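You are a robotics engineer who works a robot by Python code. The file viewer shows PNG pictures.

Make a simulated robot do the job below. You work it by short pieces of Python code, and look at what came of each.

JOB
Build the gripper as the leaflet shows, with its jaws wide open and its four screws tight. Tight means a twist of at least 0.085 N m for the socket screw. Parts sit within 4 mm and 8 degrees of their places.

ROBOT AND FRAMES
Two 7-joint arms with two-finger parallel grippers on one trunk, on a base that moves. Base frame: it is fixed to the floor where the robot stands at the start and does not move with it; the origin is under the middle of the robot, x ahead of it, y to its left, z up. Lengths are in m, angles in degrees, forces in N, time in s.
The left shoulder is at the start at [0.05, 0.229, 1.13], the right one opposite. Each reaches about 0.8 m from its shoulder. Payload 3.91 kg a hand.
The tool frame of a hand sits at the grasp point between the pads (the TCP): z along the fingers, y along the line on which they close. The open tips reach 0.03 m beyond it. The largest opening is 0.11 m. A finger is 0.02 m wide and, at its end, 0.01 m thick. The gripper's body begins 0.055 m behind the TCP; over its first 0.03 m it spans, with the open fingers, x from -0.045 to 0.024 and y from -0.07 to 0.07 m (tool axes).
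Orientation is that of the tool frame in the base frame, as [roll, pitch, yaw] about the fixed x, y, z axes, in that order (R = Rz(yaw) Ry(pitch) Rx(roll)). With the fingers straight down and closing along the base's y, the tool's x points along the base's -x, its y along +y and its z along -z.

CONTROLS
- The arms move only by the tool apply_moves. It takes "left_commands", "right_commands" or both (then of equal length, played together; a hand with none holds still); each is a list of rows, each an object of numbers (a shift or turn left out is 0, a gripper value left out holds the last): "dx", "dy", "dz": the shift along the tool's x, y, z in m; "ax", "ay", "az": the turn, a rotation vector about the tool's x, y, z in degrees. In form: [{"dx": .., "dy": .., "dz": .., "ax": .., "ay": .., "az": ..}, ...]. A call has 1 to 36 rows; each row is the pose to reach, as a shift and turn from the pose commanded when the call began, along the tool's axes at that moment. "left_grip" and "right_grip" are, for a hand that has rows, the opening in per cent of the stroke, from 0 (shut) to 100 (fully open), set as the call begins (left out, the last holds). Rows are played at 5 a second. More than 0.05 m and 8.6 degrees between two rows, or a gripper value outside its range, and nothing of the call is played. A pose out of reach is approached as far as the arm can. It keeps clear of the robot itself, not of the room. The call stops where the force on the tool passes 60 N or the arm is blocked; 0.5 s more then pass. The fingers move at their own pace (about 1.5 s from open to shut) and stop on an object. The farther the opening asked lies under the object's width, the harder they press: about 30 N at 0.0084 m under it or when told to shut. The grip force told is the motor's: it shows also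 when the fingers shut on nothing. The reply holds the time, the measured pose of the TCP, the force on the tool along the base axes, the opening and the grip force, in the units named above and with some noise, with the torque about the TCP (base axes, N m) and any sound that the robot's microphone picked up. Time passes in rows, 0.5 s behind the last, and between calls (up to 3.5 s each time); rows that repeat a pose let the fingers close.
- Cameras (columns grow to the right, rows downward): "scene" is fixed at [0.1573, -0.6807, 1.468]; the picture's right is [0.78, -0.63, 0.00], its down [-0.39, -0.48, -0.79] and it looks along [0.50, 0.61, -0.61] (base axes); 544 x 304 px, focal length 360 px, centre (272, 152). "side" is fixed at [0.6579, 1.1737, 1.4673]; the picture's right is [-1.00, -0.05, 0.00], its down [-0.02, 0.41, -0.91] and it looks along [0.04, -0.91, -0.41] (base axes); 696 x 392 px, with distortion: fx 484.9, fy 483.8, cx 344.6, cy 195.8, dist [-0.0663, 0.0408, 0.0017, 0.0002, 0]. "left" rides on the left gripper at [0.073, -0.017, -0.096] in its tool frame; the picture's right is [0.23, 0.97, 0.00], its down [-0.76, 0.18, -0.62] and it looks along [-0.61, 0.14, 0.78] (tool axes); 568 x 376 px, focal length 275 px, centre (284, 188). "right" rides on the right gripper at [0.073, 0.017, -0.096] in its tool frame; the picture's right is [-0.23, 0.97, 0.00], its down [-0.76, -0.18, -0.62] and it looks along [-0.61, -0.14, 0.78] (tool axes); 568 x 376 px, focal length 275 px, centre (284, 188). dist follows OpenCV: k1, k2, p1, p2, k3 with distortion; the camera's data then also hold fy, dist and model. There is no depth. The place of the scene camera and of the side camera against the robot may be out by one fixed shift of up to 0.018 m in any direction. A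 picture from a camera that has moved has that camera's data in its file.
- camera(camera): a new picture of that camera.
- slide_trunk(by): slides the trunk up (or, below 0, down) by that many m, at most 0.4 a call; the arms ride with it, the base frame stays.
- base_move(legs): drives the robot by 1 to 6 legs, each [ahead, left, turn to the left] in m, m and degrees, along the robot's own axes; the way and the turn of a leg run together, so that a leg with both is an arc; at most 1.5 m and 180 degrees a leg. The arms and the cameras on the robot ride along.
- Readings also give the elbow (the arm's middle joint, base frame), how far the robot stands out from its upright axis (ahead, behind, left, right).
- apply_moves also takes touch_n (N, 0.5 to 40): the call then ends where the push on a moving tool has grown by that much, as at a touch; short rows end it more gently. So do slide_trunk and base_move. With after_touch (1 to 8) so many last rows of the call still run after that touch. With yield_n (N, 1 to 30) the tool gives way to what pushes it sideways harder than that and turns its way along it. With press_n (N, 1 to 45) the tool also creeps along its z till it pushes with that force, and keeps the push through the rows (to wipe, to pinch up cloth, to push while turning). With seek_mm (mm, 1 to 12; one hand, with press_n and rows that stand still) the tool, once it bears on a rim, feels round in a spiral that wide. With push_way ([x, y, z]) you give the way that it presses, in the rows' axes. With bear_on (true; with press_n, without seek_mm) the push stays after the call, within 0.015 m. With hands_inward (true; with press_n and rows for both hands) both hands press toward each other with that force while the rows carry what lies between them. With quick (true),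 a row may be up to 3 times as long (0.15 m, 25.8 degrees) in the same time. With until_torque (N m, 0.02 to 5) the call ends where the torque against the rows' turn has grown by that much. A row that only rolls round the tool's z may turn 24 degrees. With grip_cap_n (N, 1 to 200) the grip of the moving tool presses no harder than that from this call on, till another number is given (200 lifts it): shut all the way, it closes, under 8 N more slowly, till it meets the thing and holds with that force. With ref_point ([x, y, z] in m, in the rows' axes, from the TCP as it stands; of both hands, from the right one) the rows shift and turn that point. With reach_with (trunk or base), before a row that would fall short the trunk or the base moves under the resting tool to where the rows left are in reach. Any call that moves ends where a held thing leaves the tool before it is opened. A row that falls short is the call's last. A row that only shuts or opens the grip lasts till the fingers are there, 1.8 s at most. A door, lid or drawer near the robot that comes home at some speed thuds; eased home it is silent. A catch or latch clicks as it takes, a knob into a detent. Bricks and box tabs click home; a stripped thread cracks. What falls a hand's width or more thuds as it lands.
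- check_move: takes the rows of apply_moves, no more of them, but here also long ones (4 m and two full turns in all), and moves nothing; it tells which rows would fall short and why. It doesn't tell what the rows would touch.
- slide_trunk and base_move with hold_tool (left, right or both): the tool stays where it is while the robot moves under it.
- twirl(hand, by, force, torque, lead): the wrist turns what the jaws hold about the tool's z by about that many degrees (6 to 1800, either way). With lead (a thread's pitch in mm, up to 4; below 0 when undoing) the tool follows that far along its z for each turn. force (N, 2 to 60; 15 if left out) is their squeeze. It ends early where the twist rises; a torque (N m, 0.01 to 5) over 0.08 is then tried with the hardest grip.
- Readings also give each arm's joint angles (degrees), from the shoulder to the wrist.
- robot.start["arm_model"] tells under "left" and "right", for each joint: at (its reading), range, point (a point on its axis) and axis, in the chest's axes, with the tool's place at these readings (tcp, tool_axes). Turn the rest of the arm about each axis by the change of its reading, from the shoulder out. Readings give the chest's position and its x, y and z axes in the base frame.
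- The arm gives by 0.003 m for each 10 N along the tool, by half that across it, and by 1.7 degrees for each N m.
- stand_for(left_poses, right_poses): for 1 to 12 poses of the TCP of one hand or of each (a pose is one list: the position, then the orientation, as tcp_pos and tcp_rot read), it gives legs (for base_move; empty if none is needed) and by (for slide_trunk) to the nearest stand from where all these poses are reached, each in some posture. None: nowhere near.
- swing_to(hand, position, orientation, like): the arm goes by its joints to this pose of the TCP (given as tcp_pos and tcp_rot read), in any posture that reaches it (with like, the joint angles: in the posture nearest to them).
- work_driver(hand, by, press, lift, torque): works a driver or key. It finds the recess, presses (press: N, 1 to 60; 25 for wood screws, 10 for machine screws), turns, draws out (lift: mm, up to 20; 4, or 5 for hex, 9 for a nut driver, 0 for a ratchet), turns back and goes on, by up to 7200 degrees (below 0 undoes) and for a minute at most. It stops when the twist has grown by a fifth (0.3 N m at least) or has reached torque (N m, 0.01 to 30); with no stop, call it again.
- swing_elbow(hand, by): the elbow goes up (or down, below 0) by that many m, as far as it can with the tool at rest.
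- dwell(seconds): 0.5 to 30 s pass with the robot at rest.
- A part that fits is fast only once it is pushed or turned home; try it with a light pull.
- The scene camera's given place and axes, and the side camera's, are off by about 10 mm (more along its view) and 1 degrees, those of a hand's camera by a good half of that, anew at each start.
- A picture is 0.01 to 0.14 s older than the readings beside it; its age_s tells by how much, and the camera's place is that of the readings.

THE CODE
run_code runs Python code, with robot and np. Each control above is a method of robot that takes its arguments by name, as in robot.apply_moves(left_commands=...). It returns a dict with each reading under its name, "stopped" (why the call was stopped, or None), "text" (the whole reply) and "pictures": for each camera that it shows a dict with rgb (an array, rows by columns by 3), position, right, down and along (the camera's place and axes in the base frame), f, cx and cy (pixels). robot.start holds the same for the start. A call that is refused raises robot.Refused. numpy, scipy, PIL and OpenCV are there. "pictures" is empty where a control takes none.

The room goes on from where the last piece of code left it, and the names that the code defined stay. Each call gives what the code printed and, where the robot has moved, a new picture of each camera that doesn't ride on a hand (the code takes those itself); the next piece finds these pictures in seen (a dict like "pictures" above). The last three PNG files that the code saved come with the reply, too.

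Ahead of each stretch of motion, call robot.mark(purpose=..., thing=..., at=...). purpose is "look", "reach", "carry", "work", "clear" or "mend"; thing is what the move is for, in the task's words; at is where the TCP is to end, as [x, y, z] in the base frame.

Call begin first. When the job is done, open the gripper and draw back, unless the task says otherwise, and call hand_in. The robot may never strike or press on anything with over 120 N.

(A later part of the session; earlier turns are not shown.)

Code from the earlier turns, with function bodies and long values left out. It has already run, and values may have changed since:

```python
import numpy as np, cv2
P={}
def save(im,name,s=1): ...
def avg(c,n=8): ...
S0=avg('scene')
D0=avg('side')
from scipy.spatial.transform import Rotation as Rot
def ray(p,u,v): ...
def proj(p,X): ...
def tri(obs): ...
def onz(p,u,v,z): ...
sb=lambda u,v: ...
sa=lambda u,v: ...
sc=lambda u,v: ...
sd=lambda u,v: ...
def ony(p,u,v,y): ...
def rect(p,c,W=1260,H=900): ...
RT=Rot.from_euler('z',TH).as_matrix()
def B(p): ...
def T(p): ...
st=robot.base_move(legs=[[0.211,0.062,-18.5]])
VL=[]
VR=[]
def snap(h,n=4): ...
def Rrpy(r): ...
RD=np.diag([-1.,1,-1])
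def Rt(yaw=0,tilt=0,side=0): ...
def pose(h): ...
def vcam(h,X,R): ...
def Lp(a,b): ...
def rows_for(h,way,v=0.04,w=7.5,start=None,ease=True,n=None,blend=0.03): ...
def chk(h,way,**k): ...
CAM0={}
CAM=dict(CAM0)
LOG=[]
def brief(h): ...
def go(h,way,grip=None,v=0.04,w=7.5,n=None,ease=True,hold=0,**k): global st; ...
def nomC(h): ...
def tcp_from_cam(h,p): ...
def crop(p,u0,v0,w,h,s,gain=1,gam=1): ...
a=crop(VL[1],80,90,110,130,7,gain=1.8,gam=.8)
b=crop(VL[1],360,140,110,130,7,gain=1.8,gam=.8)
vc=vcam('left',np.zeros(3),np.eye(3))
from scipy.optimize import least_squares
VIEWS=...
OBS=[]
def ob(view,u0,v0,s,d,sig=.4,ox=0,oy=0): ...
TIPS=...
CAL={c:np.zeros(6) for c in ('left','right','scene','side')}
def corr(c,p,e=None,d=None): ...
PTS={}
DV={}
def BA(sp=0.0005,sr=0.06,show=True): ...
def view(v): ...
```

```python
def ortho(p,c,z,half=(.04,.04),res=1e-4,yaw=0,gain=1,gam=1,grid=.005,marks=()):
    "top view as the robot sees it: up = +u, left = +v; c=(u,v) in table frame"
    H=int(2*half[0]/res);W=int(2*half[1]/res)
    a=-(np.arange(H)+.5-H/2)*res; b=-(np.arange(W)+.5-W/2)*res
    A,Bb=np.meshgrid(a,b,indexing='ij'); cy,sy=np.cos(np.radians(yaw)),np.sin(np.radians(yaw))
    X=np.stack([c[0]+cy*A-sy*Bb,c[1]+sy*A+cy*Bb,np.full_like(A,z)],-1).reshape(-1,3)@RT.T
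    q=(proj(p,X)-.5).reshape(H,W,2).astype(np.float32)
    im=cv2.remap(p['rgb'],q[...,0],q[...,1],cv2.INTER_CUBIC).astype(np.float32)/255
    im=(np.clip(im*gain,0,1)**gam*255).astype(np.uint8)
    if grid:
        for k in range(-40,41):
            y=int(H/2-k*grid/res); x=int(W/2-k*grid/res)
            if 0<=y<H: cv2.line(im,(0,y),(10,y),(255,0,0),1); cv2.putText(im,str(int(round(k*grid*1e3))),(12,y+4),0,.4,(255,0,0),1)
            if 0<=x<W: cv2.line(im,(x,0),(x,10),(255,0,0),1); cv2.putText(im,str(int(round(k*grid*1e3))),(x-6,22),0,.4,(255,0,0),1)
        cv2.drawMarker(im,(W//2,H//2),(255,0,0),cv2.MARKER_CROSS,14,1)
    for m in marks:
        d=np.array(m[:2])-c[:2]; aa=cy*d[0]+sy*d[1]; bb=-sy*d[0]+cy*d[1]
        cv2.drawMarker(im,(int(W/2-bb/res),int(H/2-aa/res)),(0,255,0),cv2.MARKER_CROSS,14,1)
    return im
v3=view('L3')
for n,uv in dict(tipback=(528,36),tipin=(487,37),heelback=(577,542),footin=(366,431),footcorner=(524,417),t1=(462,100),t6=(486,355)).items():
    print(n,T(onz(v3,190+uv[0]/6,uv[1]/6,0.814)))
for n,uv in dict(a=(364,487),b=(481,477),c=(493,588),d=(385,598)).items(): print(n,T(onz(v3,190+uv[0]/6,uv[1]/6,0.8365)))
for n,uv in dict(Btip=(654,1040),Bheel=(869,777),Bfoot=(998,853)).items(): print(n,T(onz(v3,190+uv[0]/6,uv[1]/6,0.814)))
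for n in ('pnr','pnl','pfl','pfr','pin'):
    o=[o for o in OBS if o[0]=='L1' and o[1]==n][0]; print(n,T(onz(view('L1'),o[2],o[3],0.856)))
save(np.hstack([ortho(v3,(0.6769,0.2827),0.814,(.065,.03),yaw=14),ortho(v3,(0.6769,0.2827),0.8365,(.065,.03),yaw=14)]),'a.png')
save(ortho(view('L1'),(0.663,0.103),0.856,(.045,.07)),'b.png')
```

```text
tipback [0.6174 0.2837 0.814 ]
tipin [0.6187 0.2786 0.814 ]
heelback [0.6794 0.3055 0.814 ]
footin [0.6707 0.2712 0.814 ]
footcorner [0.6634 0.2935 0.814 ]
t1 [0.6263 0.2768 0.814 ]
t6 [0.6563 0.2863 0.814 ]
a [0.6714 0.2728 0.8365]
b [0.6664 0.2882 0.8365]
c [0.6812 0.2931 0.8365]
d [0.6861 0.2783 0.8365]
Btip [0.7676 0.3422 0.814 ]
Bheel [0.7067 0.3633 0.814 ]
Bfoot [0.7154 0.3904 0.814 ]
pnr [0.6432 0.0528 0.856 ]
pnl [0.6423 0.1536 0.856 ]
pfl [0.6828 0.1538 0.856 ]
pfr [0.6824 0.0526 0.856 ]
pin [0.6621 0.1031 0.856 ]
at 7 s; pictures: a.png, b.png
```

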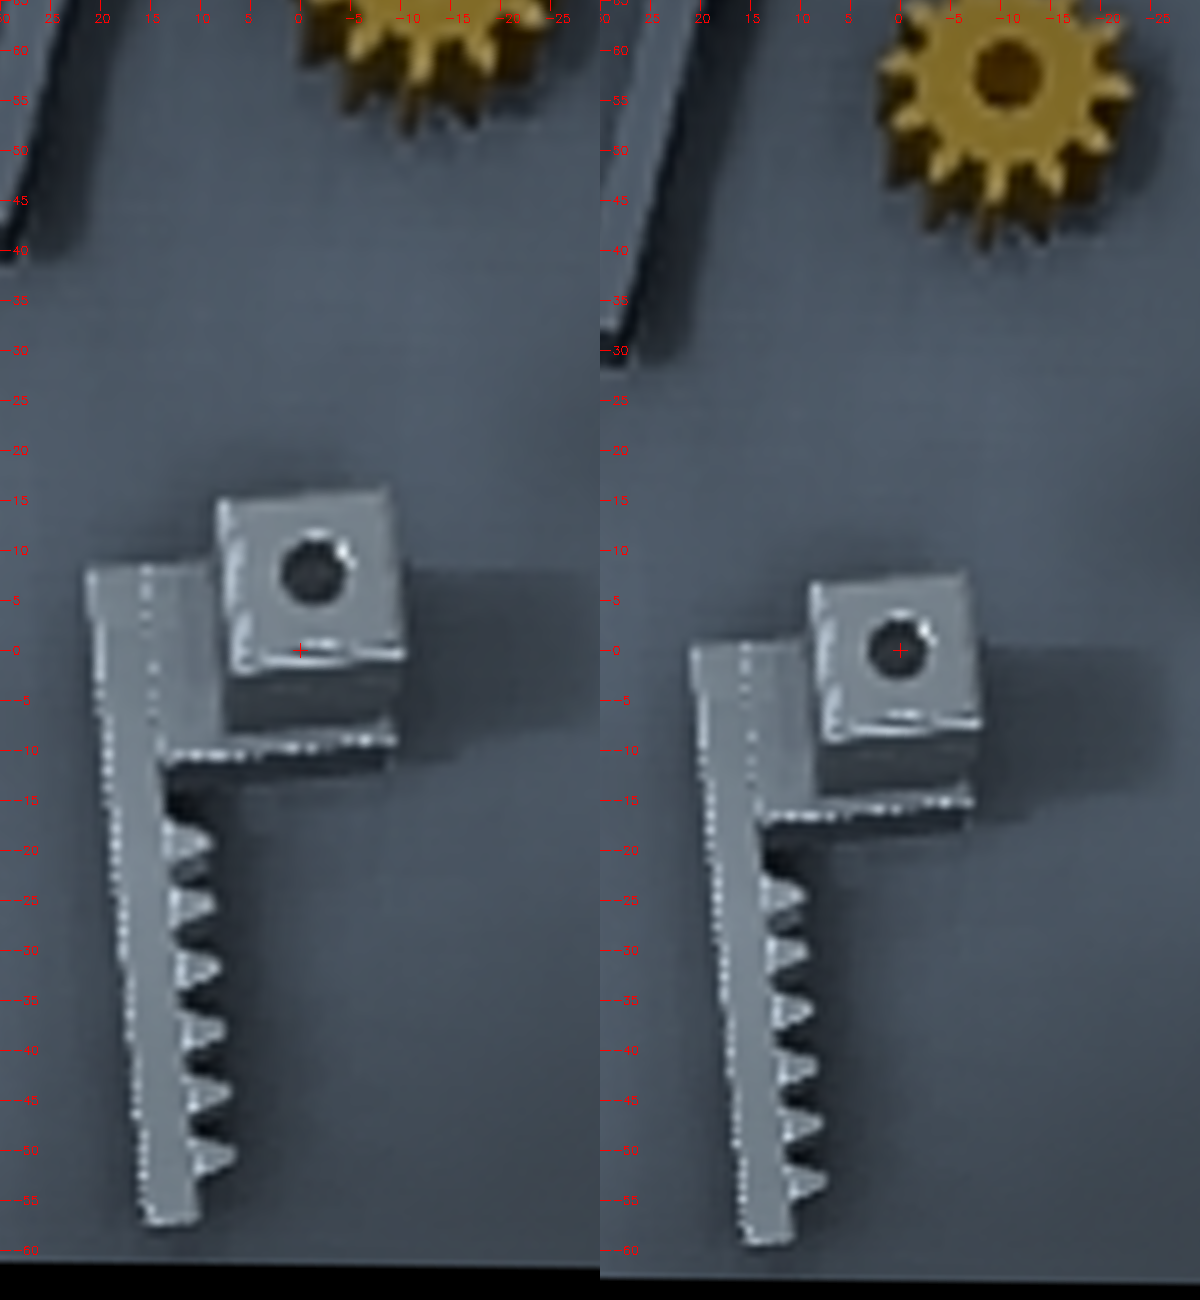

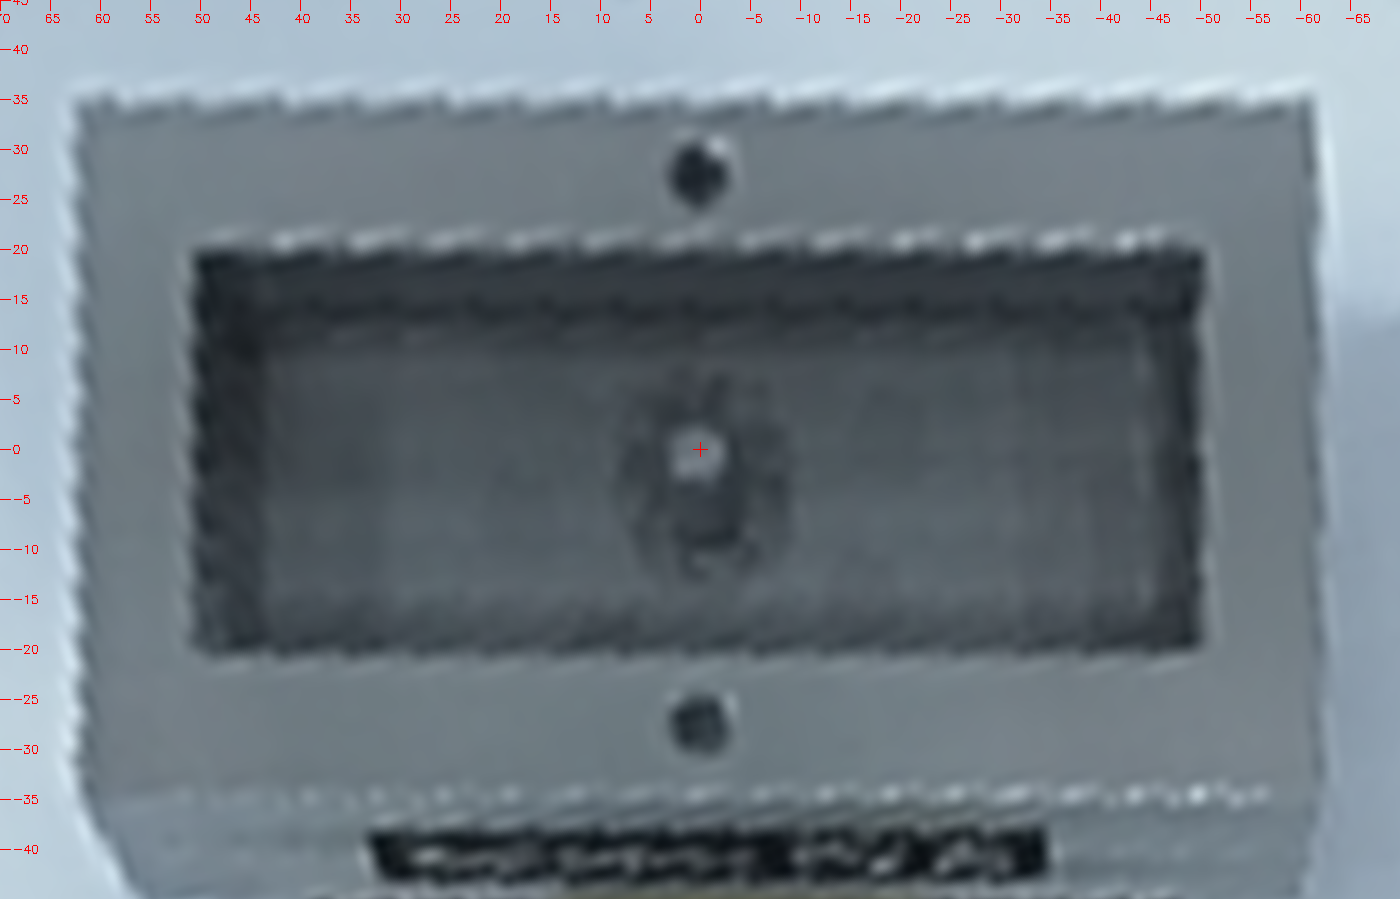

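```python
for h,s in (('left',1),('right',-1)):
    al=np.array([-0.6068,0.1417*s,0.7821]); al/=np.linalg.norm(al); rt=np.array([0.1417*s,0.6068,0]); rt/=np.linalg.norm(rt)
    CAM[h]=(np.array([0.0728,-0.017*s,-0.0956]),np.stack([rt,np.cross(al,rt),al],1))
BA(show=False)
def pose_read(h): return np.array(st[h+'_tcp_pos']),Rrpy(st[h+'_tcp_rot'])
def pose(h): return tcp_from_cam(h,robot.camera(camera=h)['pictures'][h])
def brief(h):
    X,R=pose(h); e=Rot.from_matrix(RT.T@R@RD.T).as_euler('xyz',degrees=True)
    print(h,'t',st['clock'],'T',T(X),'read',T(st[h+'_tcp_pos']),'rpy',e.round(2),'F',T(st[h+'_wrist_force']).round(1),'M',T(st[h+'_ft_torque']).round(2),'w',st[h+'_width'],'g',st[h+'_gripper_force'],'stop',st['stopped'])
    extra=[l for l in st['text'].split('\n') if not l.startswith(('clock','left_','right_','trunk travel','robot x','stands out','chest'))]
    if extra: print('  ',extra)
def shot(h,n=6):
    p=snap(h,n); k=('L' if h=='left' else 'R')+str(len(VL if h=='left' else VR)); VIEWS[k]=(h,p); print('view',k); return k
a=T(PTS['rA']); print(a)
R=Rt(19.4)
robot.mark(purpose='reach',thing='the first rack',at=list(B([a[0],a[1],0.851])))
go('left',[(B([a[0],a[1],0.895]),R),(B([a[0],a[1],0.851]),R)],grip=36,v=0.025,w=6)
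k=shot('left')
save(crop(VIEWS[k][1],170,0,240,240,5),'a.png')
print(proj(view(k),PTS['rA']))
```

```text
[0.6766 0.283  0.8369]
left t 8.9 T [0.6762 0.2825 0.8514] read [0.6767 0.2825 0.8516] rpy [-0.14  0.16 19.29] F [0.2 0.3 0.4] M [-0.01  0.03  0.01] w 0.0396 g 0.0 stop None
   ["left joints allow a turn about the tool's z of: [60.0, -280.0]"]
view L4
[[279.8713 163.2238]]
at 9 s; pictures: scene, side, a.png
```

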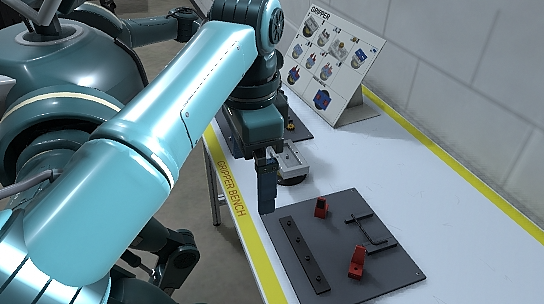

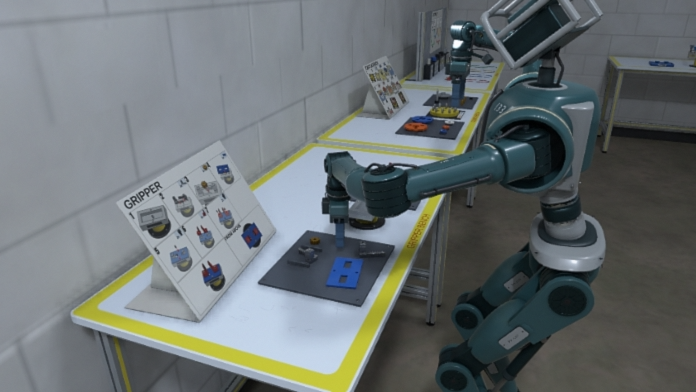

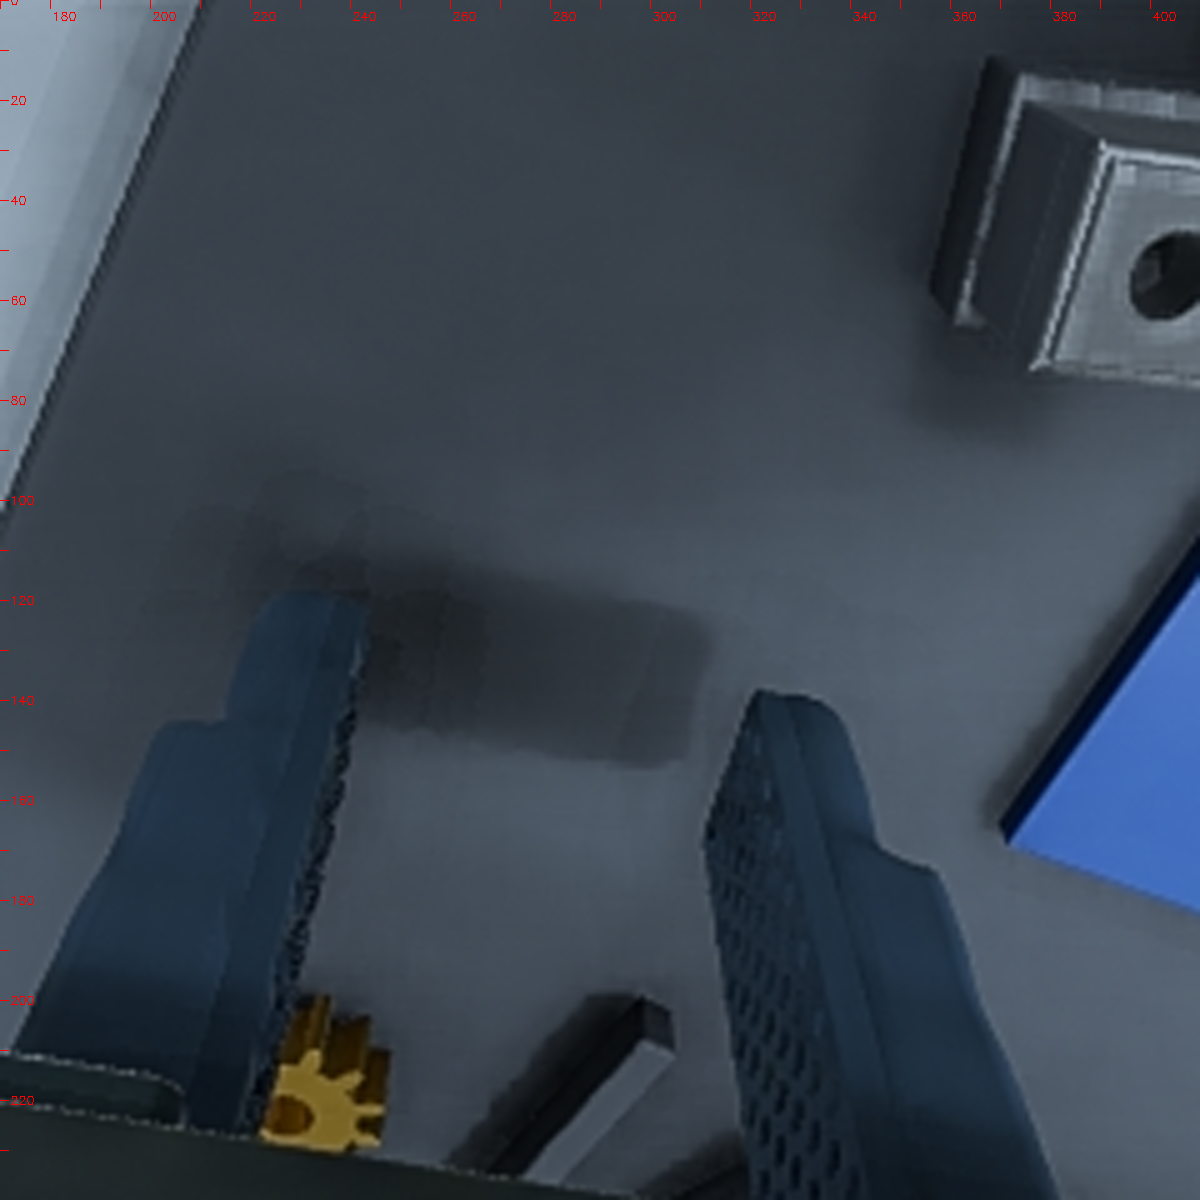

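```python
save(VIEWS['L4'][1]['rgb'],'a.png',2.5)
D1=avg('side')
save(np.vstack([crop(D0,270,210,140,90,8),crop(D1,270,210,140,90,8)]),'b.png')
print(st['text'])
```

```text
clock: 8.9
left_tcp_pos: [0.7311, 0.057, 0.8516]
left_tcp_rot: [-179.9, -0.2, -178.8]
left_wrist_force: [0.3, 0.2, 0.4]
left_ft_torque: [0.0, 0.03, 0.01]
left_width: 0.0396
left_gripper_force: 0.0
left_joint angles: [79.5, 41.8, -92.4, 95.1, -98.5, 81.3, -106.2]
left_elbow: [0.6241, 0.3336, 1.0912]
right_tcp_pos: [0.376, -0.3579, 1.1321]
right_tcp_rot: [179.9, 0.0, 161.4]
right_wrist_force: [-0.2, -0.2, 0.4]
right_ft_torque: [-0.02, -0.02, -0.02]
right_width: 0.1101
right_gripper_force: 0.2
right_joint angles: [-1.1, 108.7, 34.8, 128.0, -53.9, 102.5, -131.8]
right_elbow: [0.1165, -0.4863, 1.2492]
left joints allow a turn about the tool's z of: [60.0, -280.0]
trunk travel left (down, up): [-0.356, 0.147]
robot x, y, heading: [0.2189, 0.0262, -18.6]
stands out: [0.527, 0.295, 0.484, 0.59]
chest position: [0.2158, 0.0273, 1.1355]
chest axes: [[0.9482, -0.3177, 0.0], [0.3177, 0.9482, 0.0], [0.0, 0.0, 1.0]]
at 9 s; pictures: a.png, b.png
```

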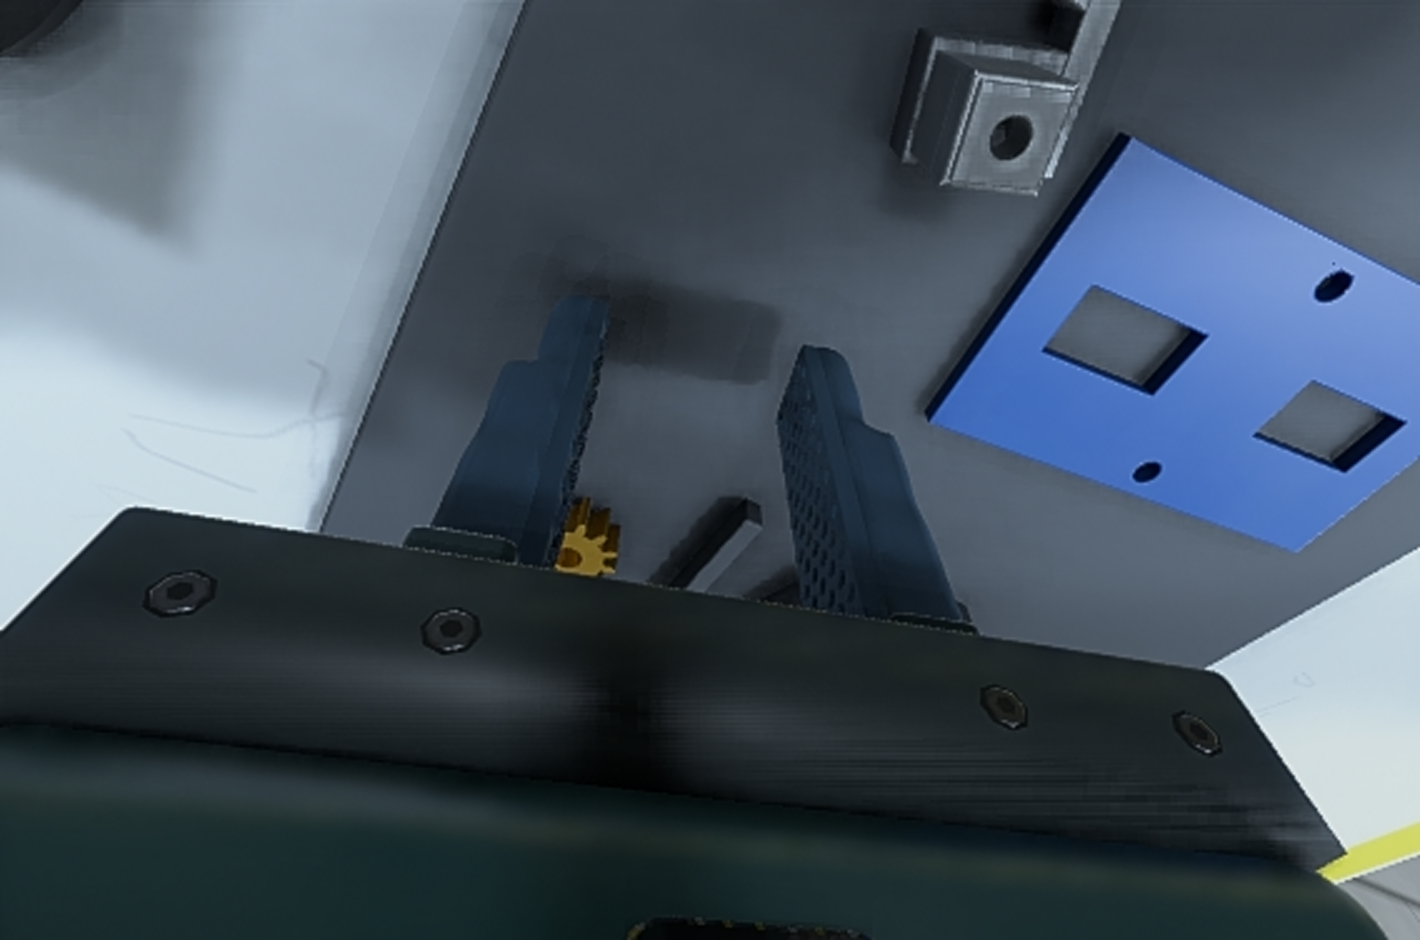

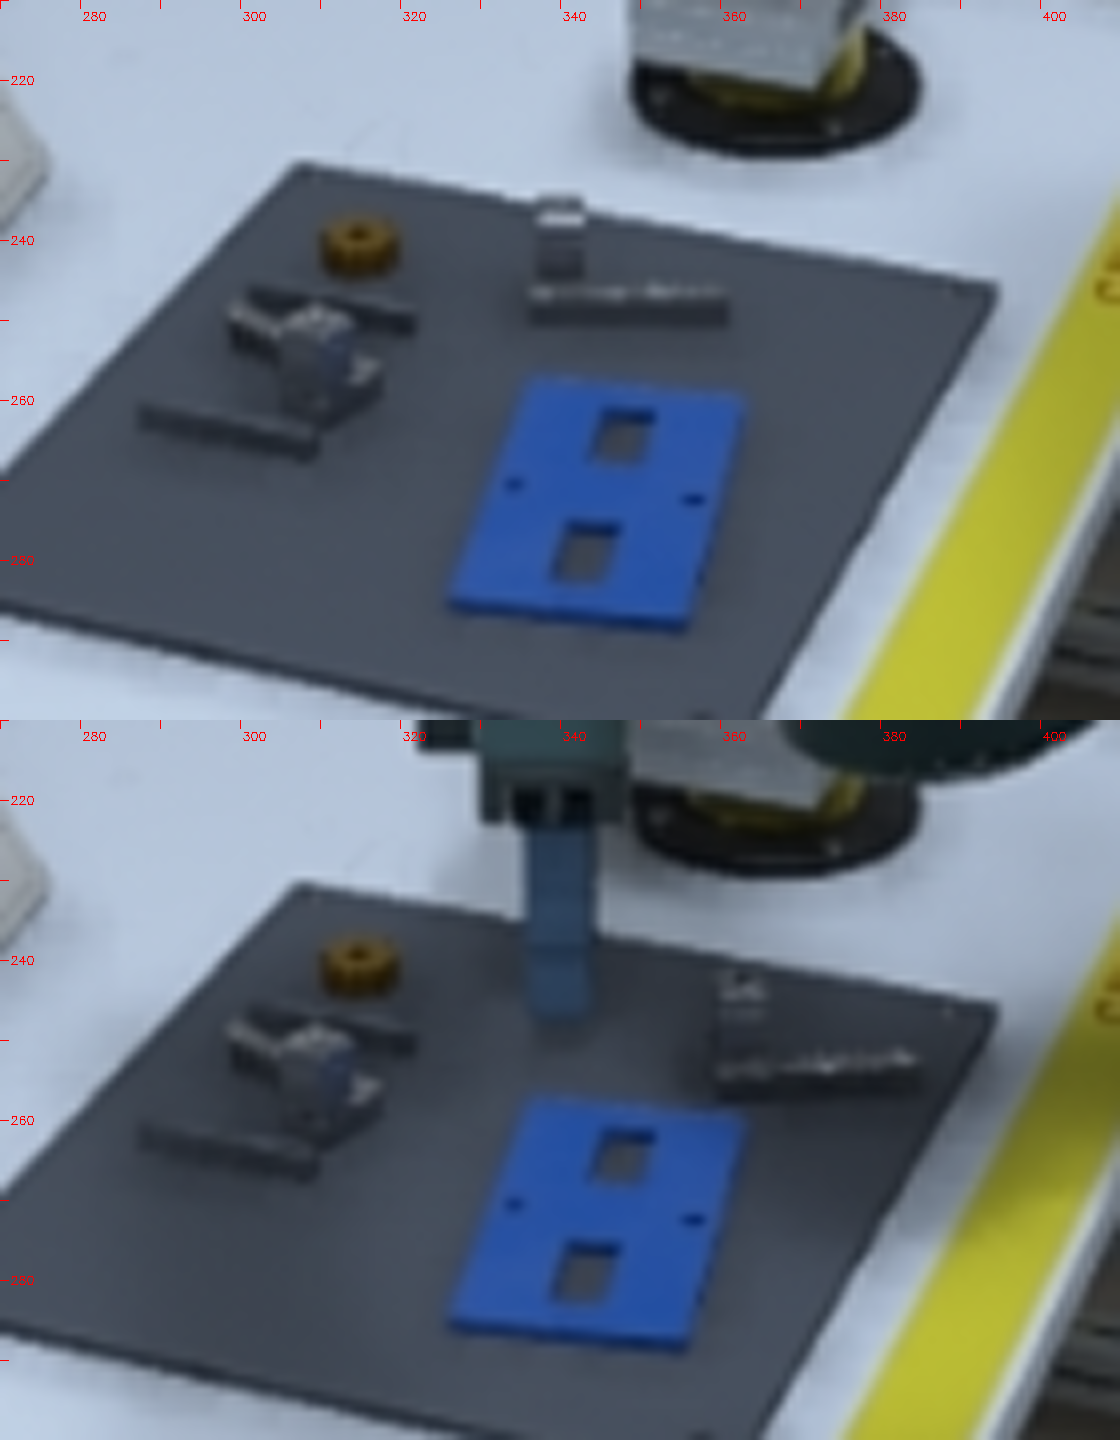

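```python
p4=VIEWS['L4'][1]
save(np.vstack([crop(p4,350,0,218,110,7),crop(p4,350,115,218,110,7)]),'a.png')
```

```text
at 9 s; pictures: a.png
```

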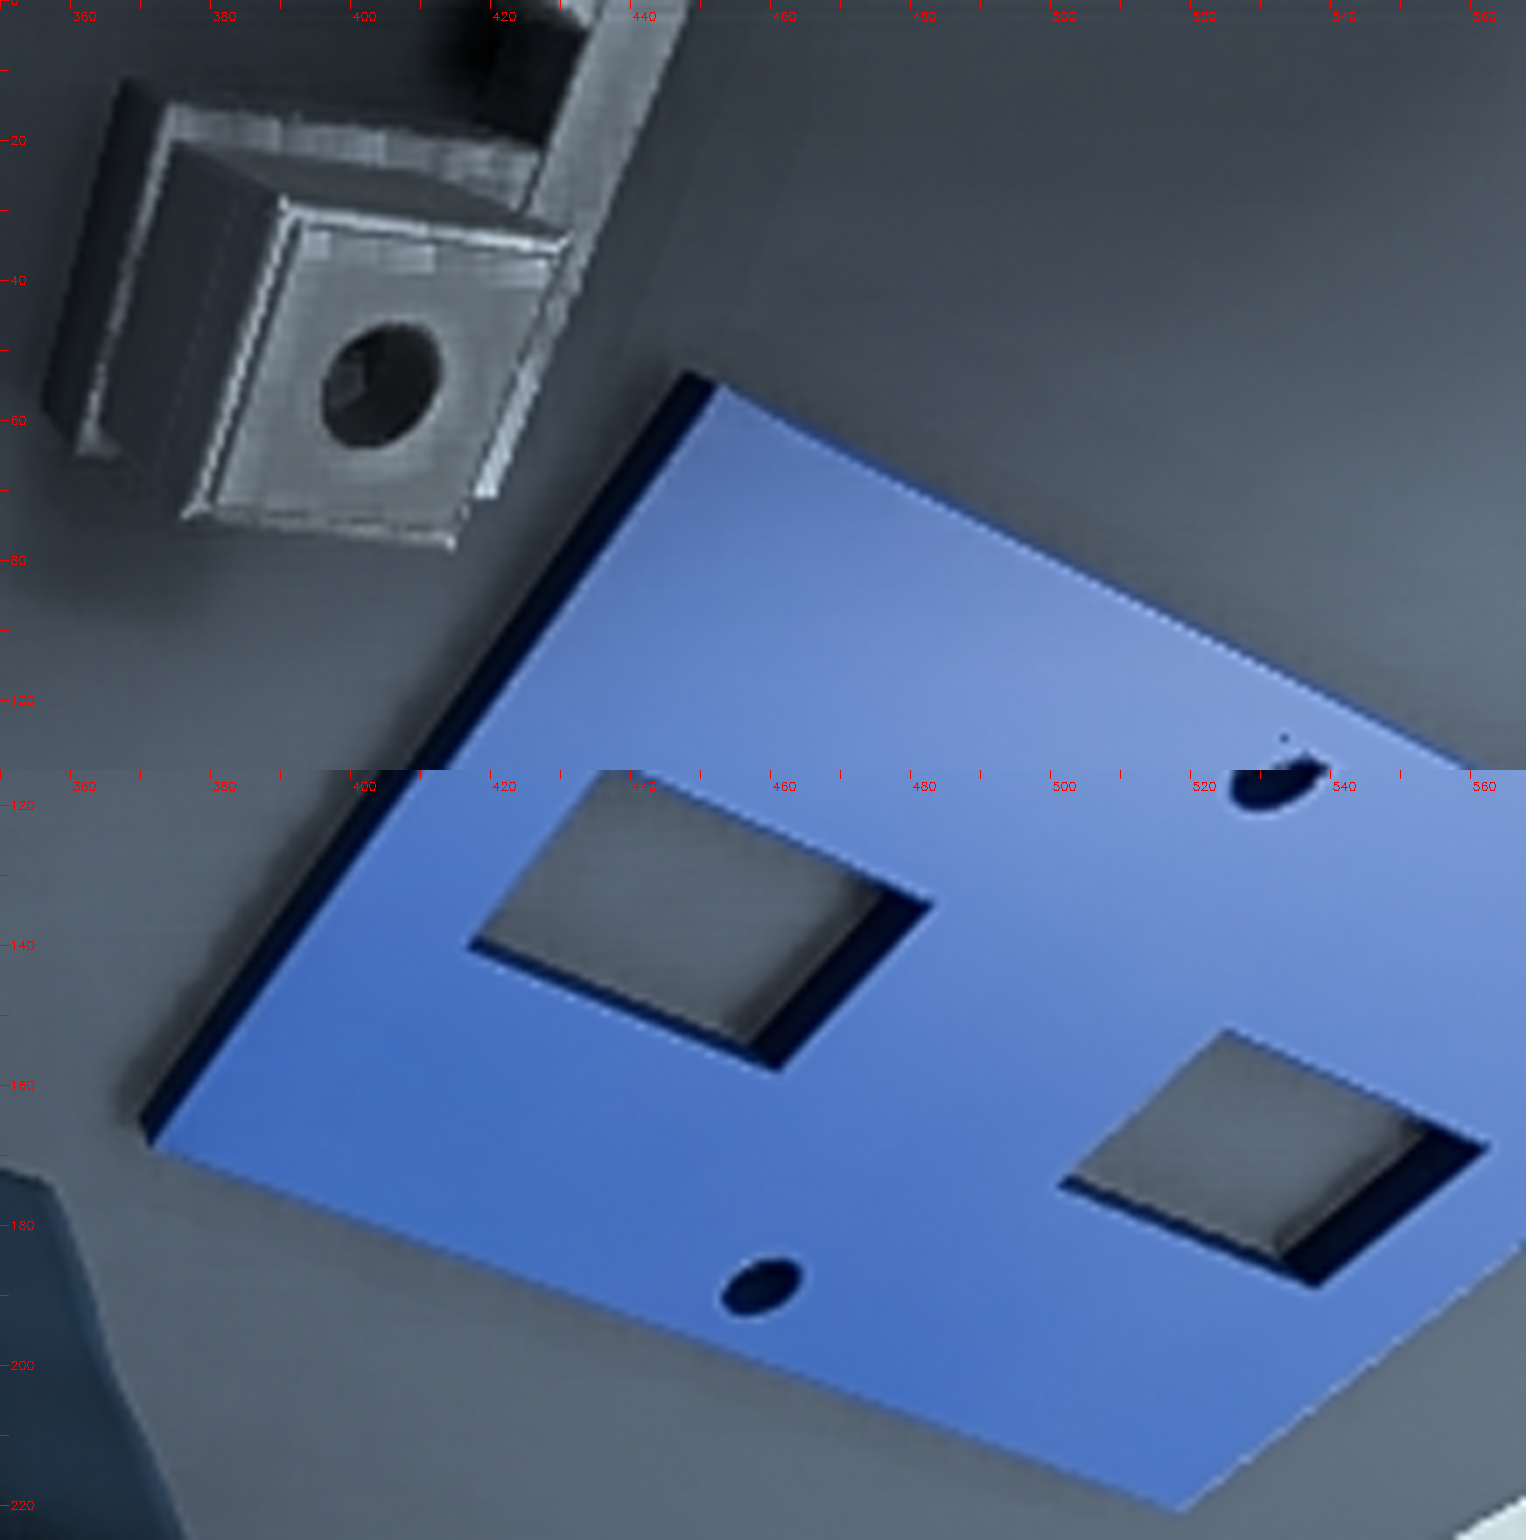

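```python
ob('L4',350,0,7,dict(cnr=(719,385)))
ob('L4',350,115,7,dict(cfr=(151,1148),cfl=(1181,1514),chf=(762,1287),s1nl=(935,904),s1fr=(466,947),s2nl=(1491,1148),s2fr=(1056,1186)),oy=770)
ob('L4',170,0,5,dict(gear=(292,1115)),sig=.5)
TIPS['left']+=[((.01,-.0198),(170+368/5,600/5)),((.01,.0198),(170+757/5,690/5)),((-.01,.0198),(170+704/5,843/5))]
for n in BA(): print(n,T(PTS[n]))
v4=view('L4')
zt=T(PTS['rA'])[2]
for n,uv in dict(h=(382,385),a=(283,200),b=(572,238),c=(455,549),d=(181,518)).items(): print(n,T(onz(v4,350+uv[0]/7,uv[1]/7,zt)))
a=T(onz(v4,350+382/7,385/7,zt))
save(np.hstack([ortho(v4,a,zt,(.03,.03),yaw=26),ortho(v4,a,0.814,(.03,.03),yaw=26)]),'a.png')
```

```text
cost 50.6231656485358 97 tip [-0.0003  0.    ]
left [ 1.2  3.1 -0.8] [0.31 0.46 0.17] +- [0.5 0.8 0.9] [0.17 0.15 0.17]
right [ 0. -0. -0.] [-0. -0. -0.] +- [4. 4. 4.] [0.6 0.6 0.6]
scene [-0.2 14.7 24.3] [ 0.42 -0.43 -0.7 ] +- [5.3 6.9 6.8] [0.37 0.3  0.39]
side [ -4.8   3.9 -10.2] [-0.39 -0.13  0.66] +- [9.1 9.6 9.5] [0.44 0.4  0.66]
{'D': [0.0, 0.0, 0.0], 'L0': [-0.2, -1.1, -0.5], 'L1': [-0.3, 0.3, 0.1], 'L3': [0.7, -0.5, -0.2], 'L4': [-0.3, 0.2, 0.1], 'S': [0.0, 0.0, -0.0]}
b1 [0.6302 0.0699 0.8045]
b2 [0.6303 0.1351 0.8043]
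cfl [0.6413 0.4655 0.8087]
cfr [0.6652 0.3438 0.8077]
chf [0.6459 0.4035 0.8079]
chn [0.5918 0.3927 0.8081]
cnl [0.5723 0.4512 0.8094]
cnr [0.5963 0.3297 0.8086]
gear [0.7502 0.2868 0.8135]
hf [0.6914 0.1029 0.8559]
hn [0.6362 0.1026 0.8561]
mfr [0.7911 0.2363 0.8024]
mnl [0.5533 0.4932 0.8033]
mnr [0.5541 0.2349 0.8039]
ofl [0.6982 0.1652 0.8567]
ofr [0.699  0.0411 0.8554]
onl [0.628  0.1643 0.8577]
onr [0.63   0.0406 0.8566]
pfl [0.6844 0.1536 0.8554]
rA [0.6781 0.2826 0.8359]
rB [0.723  0.3787 0.8359]
s1fr [0.6367 0.352  0.8073]
s1nl [0.6133 0.3803 0.8084]
s2fr [0.6243 0.4156 0.8083]
s2nl [0.601  0.444  0.8087]
h [0.6096 0.2978 0.8359]
a [0.6062 0.2867 0.8359]
b [0.5993 0.3008 0.8359]
c [0.6134 0.308  0.8359]
d [0.6206 0.2935 0.8359]
at 9 s; pictures: a.png
```

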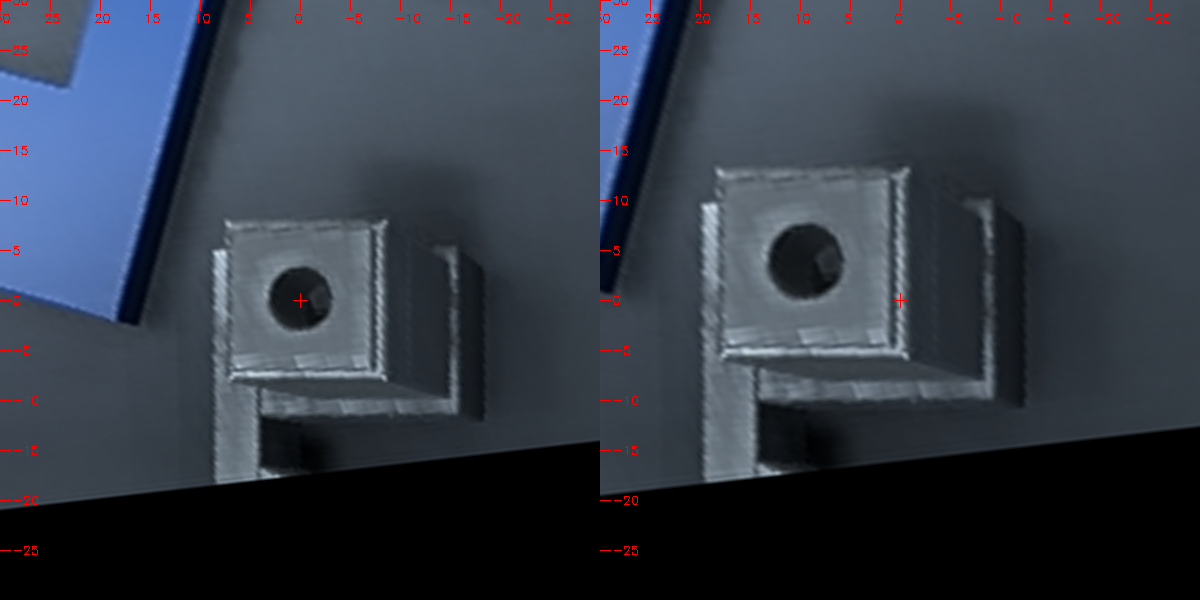

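```python
yA=26.5; R=Rt(yA); d=np.array([np.cos(np.radians(yA)),np.sin(np.radians(yA)),0]); tgt=np.array([a[0],a[1],0.851])
robot.mark(purpose='mend',thing='the first rack, at its new place',at=list(B(tgt)))
go('left',[(B(tgt+0.028*d),R),(B(tgt),R)],v=0.016,w=4)
k=shot('left')
save(crop(VIEWS[k][1],170,0,240,240,5),'a.png')
print(proj(view(k),B(a)))
```

```text
left t 10.6 T [0.6092 0.2978 0.8529] read [0.6105 0.2985 0.8531] rpy [-0.14  0.08 26.61] F [-0.2  0.5  0. ] M [-0.03  0.04 -0.01] w 0.0396 g 0.1 stop None
   ["left joints allow a turn about the tool's z of: [80.0, -280.0]"]
view L5
[[278.778  159.9876]]
at 11 s; pictures: scene, side, a.png
```

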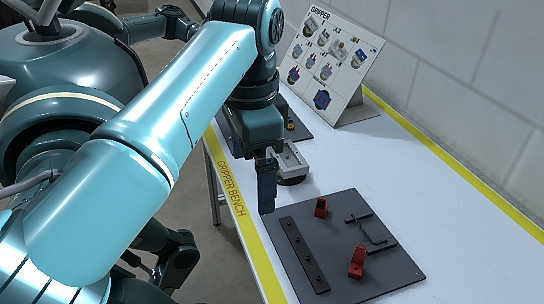

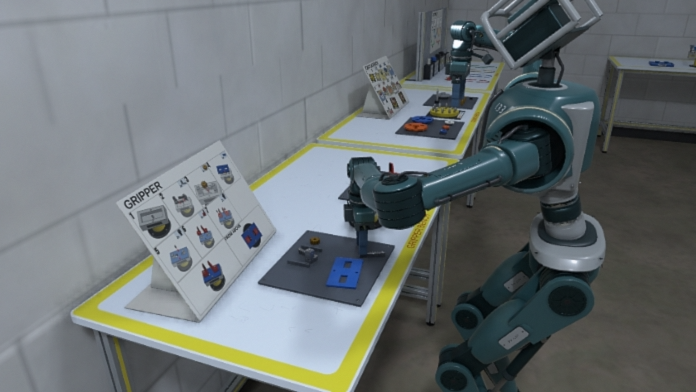

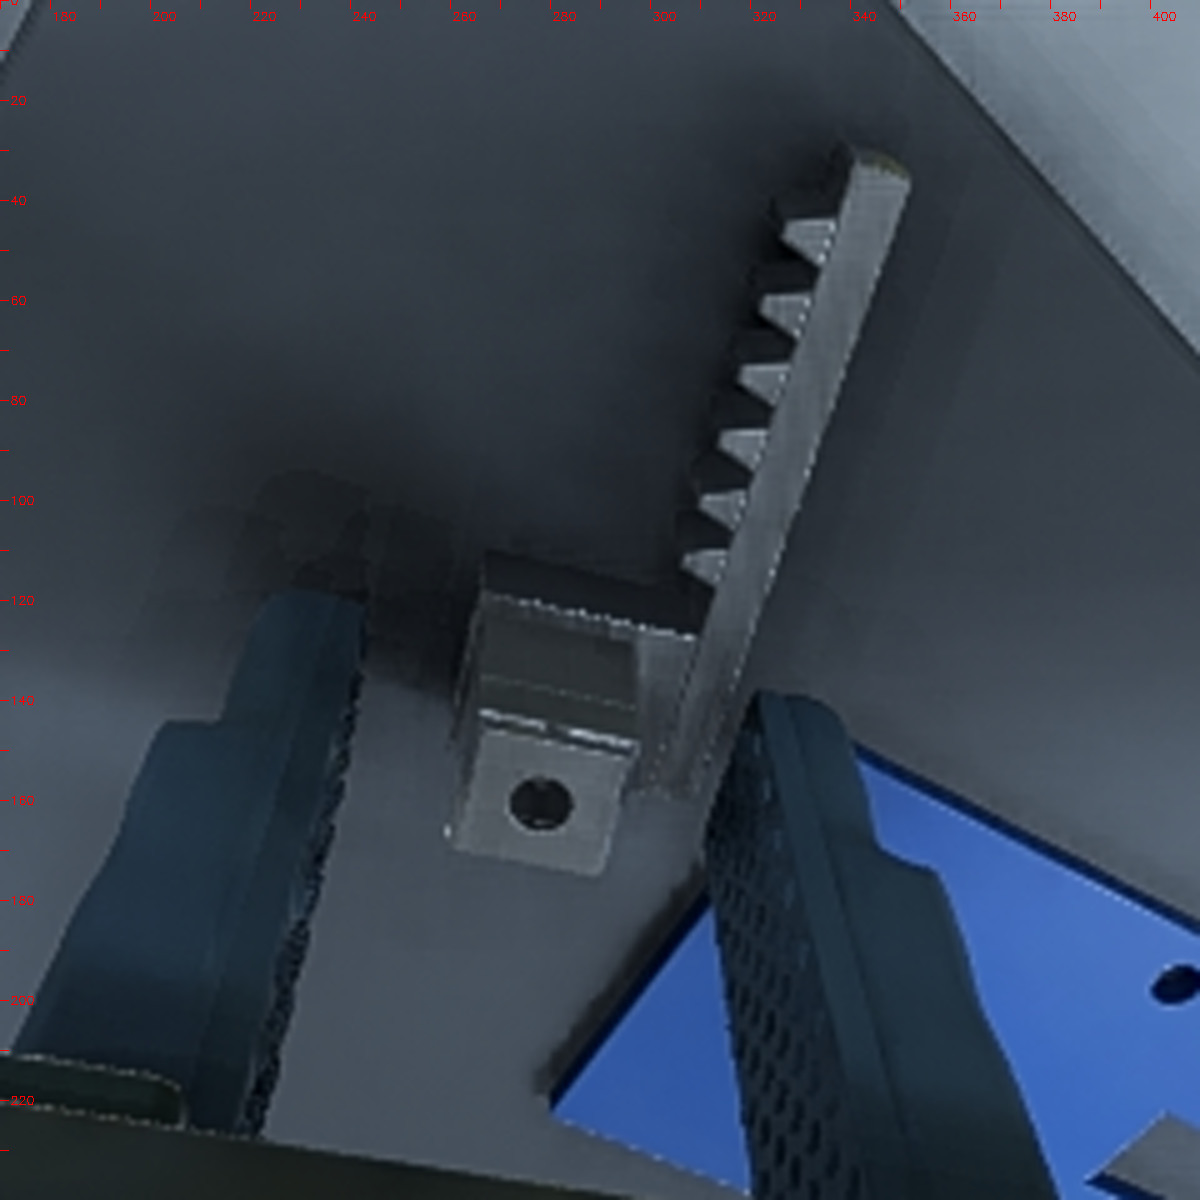

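```python
def grip(h,g,**k):
    global st
    st=robot.apply_moves(**{h+'_commands':[{'dx':0.}],h+'_grip':g},**k); LOG.append({x:y for x,y in st.items() if x!='pictures'}); brief(h)
ob('L4',350,0,7,dict(rA2=(382,385))); ob('L5',170,0,5,dict(rA2=(541,804),cfr=(552,1112),chf=(1179,984),s1fr=(1085,1181)))
robot.mark(purpose='reach',thing='the first rack',at=list(B(tgt)))
grip('left',0)
k=shot('left')
BA(); print(T(PTS['rA2']))
X,R=pose('left'); Xt=T(X); yaw=Rot.from_matrix(RT.T@R@RD.T).as_euler('xyz',degrees=True)[2]
save(np.hstack([ortho(view(k),Xt,0.8135,(.06,.03),yaw=yaw,gain=1.5),ortho(view(k),Xt,T(PTS['rA2'])[2],(.06,.03),yaw=yaw,gain=1.5)]),'a.png')
```

```text
left t 11.4 T [0.609  0.2978 0.8529] read [0.6104 0.2986 0.853 ] rpy [-0.1   0.09 26.63] F [ 0.6 -0.8  0.4] M [-0.01 -0.    0.01] w 0.0156 g 30.3 stop None
   ["left joints allow a turn about the tool's z of: [80.0, -280.0]"]
view L6
cost 1988.2389397140955 104 tip [-0.0004  0.    ]
left [ 0.5  4.  -0.7] [0.66 0.69 0.34] +- [0.5 0.8 0.9] [0.2  0.15 0.16]
right [-0.  0. -0.] [0. 0. 0.] +- [4. 4. 4.] [0.6 0.6 0.6]
scene [ 1.1 15.5 23.7] [ 0.44 -0.6  -0.52] +- [5.3 7.  6.8] [0.38 0.3  0.39]
side [ -6.2   5.5 -12.3] [-0.33 -0.02  0.58] +- [9.2 9.7 9.8] [0.44 0.4  0.66]
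{'D': [0.0, 0.0, -0.0], 'L0': [-0.4, -1.1, 0.5], 'L1': [-0.2, 0.2, 0.1], 'L3': [0.2, -0.2, -0.1], 'L4': [-1.5, 0.9, 0.3], 'L5': [2.0, -0.7, -0.4], 'S': [0.0, 0.0, -0.0]}
res ('L1', 'cfr') [-0.8  0.7]
res ('L4', 's1fr') [0.8 0.7]
res ('L5', 'cfr') [ 2.6 -0.3]
res ('L5', 'chf') [-46.4  44.8]
res ('L5', 's1fr') [-67.1 -31.8]
[0.6086 0.2947 0.8434]
at 11 s; pictures: scene, side, a.png
```

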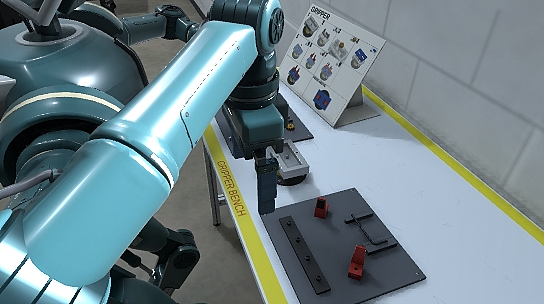

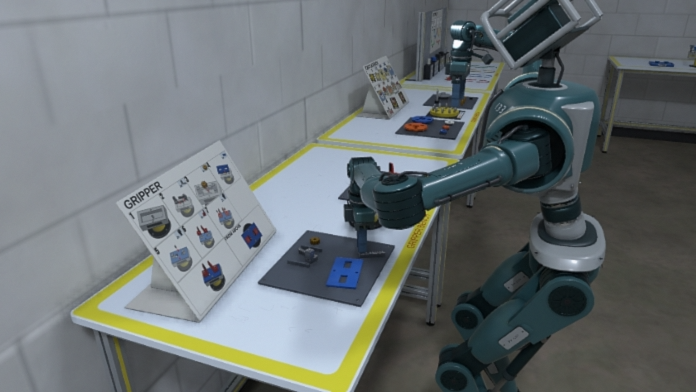

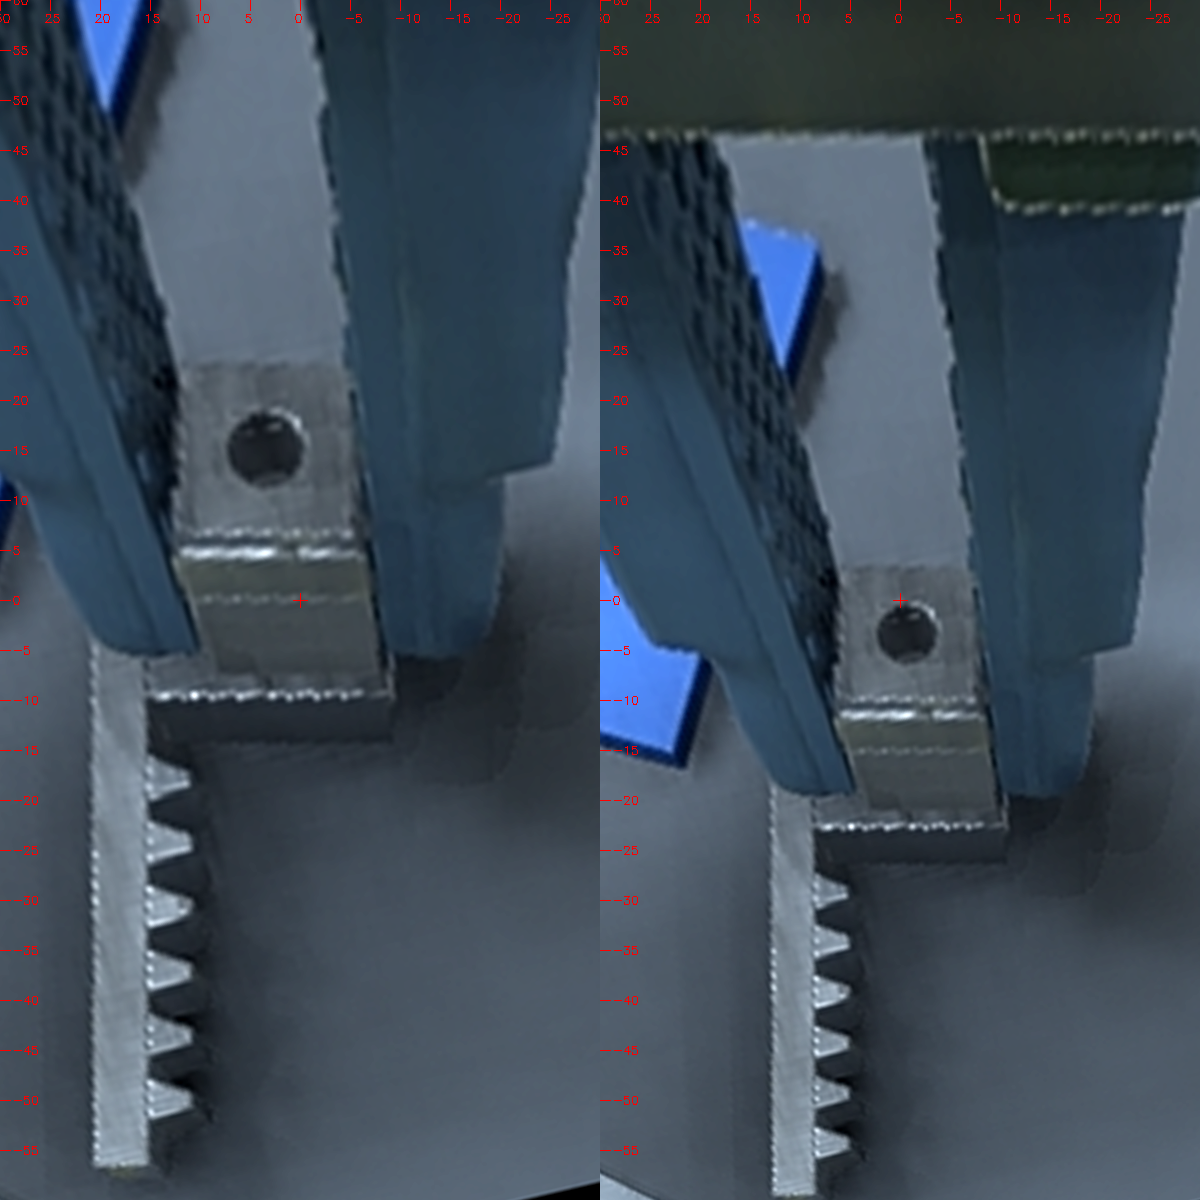

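```python
OBS[:]=[((o[0],{'chf':'chn','s1fr':'s2fr'}.get(o[1],o[1]))+o[2:]) if o[0]=='L5' else o for o in OBS]
BA(); print(T(PTS['rA2']),T(PTS['hn']),T(PTS['hf']))
save(np.hstack([ortho(view('L6'),Xt,0.8135,(.06,.03),yaw=yaw,gain=1.5),ortho(view('L6'),Xt,T(PTS['rA2'])[2],(.06,.03),yaw=yaw,gain=1.5)]),'a.png')
HC=(T(PTS['hn'])+T(PTS['hf']))/2; print(HC)
chk('left',[(B([0.612,0.29,0.915]),Rt(30)),(B([HC[0]+.003,HC[1]+.038,0.925]),Rt(90))])
```

```text
cost 53.4306771997385 104 tip [-0.0003  0.    ]
left [ 1.   3.4 -0.7] [0.4  0.51 0.21] +- [0.4 0.7 0.9] [0.16 0.14 0.15]
right [-0.  0. -0.] [ 0. -0.  0.] +- [4. 4. 4.] [0.6 0.6 0.6]
scene [ 0.2 14.5 24.3] [ 0.42 -0.48 -0.61] +- [5.3 6.9 6.8] [0.37 0.29 0.38]
side [ -5.2   3.6 -10.2] [-0.4  -0.11  0.58] +- [9.1 9.6 9.4] [0.43 0.4  0.65]
{'D': [0.0, 0.0, 0.0], 'L0': [-0.3, -1.1, -0.2], 'L1': [-0.3, 0.3, 0.1], 'L3': [0.5, -0.4, -0.1], 'L4': [-0.6, 0.4, 0.2], 'L5': [0.3, -0.2, -0.1], 'S': [0.0, 0.0, -0.0]}
[0.6094 0.2968 0.8382] [0.6358 0.1027 0.8562] [0.691  0.103  0.8558]
[0.6634 0.1029 0.856 ]
every row is in reach
at 11 s; pictures: scene, side, a.png
```

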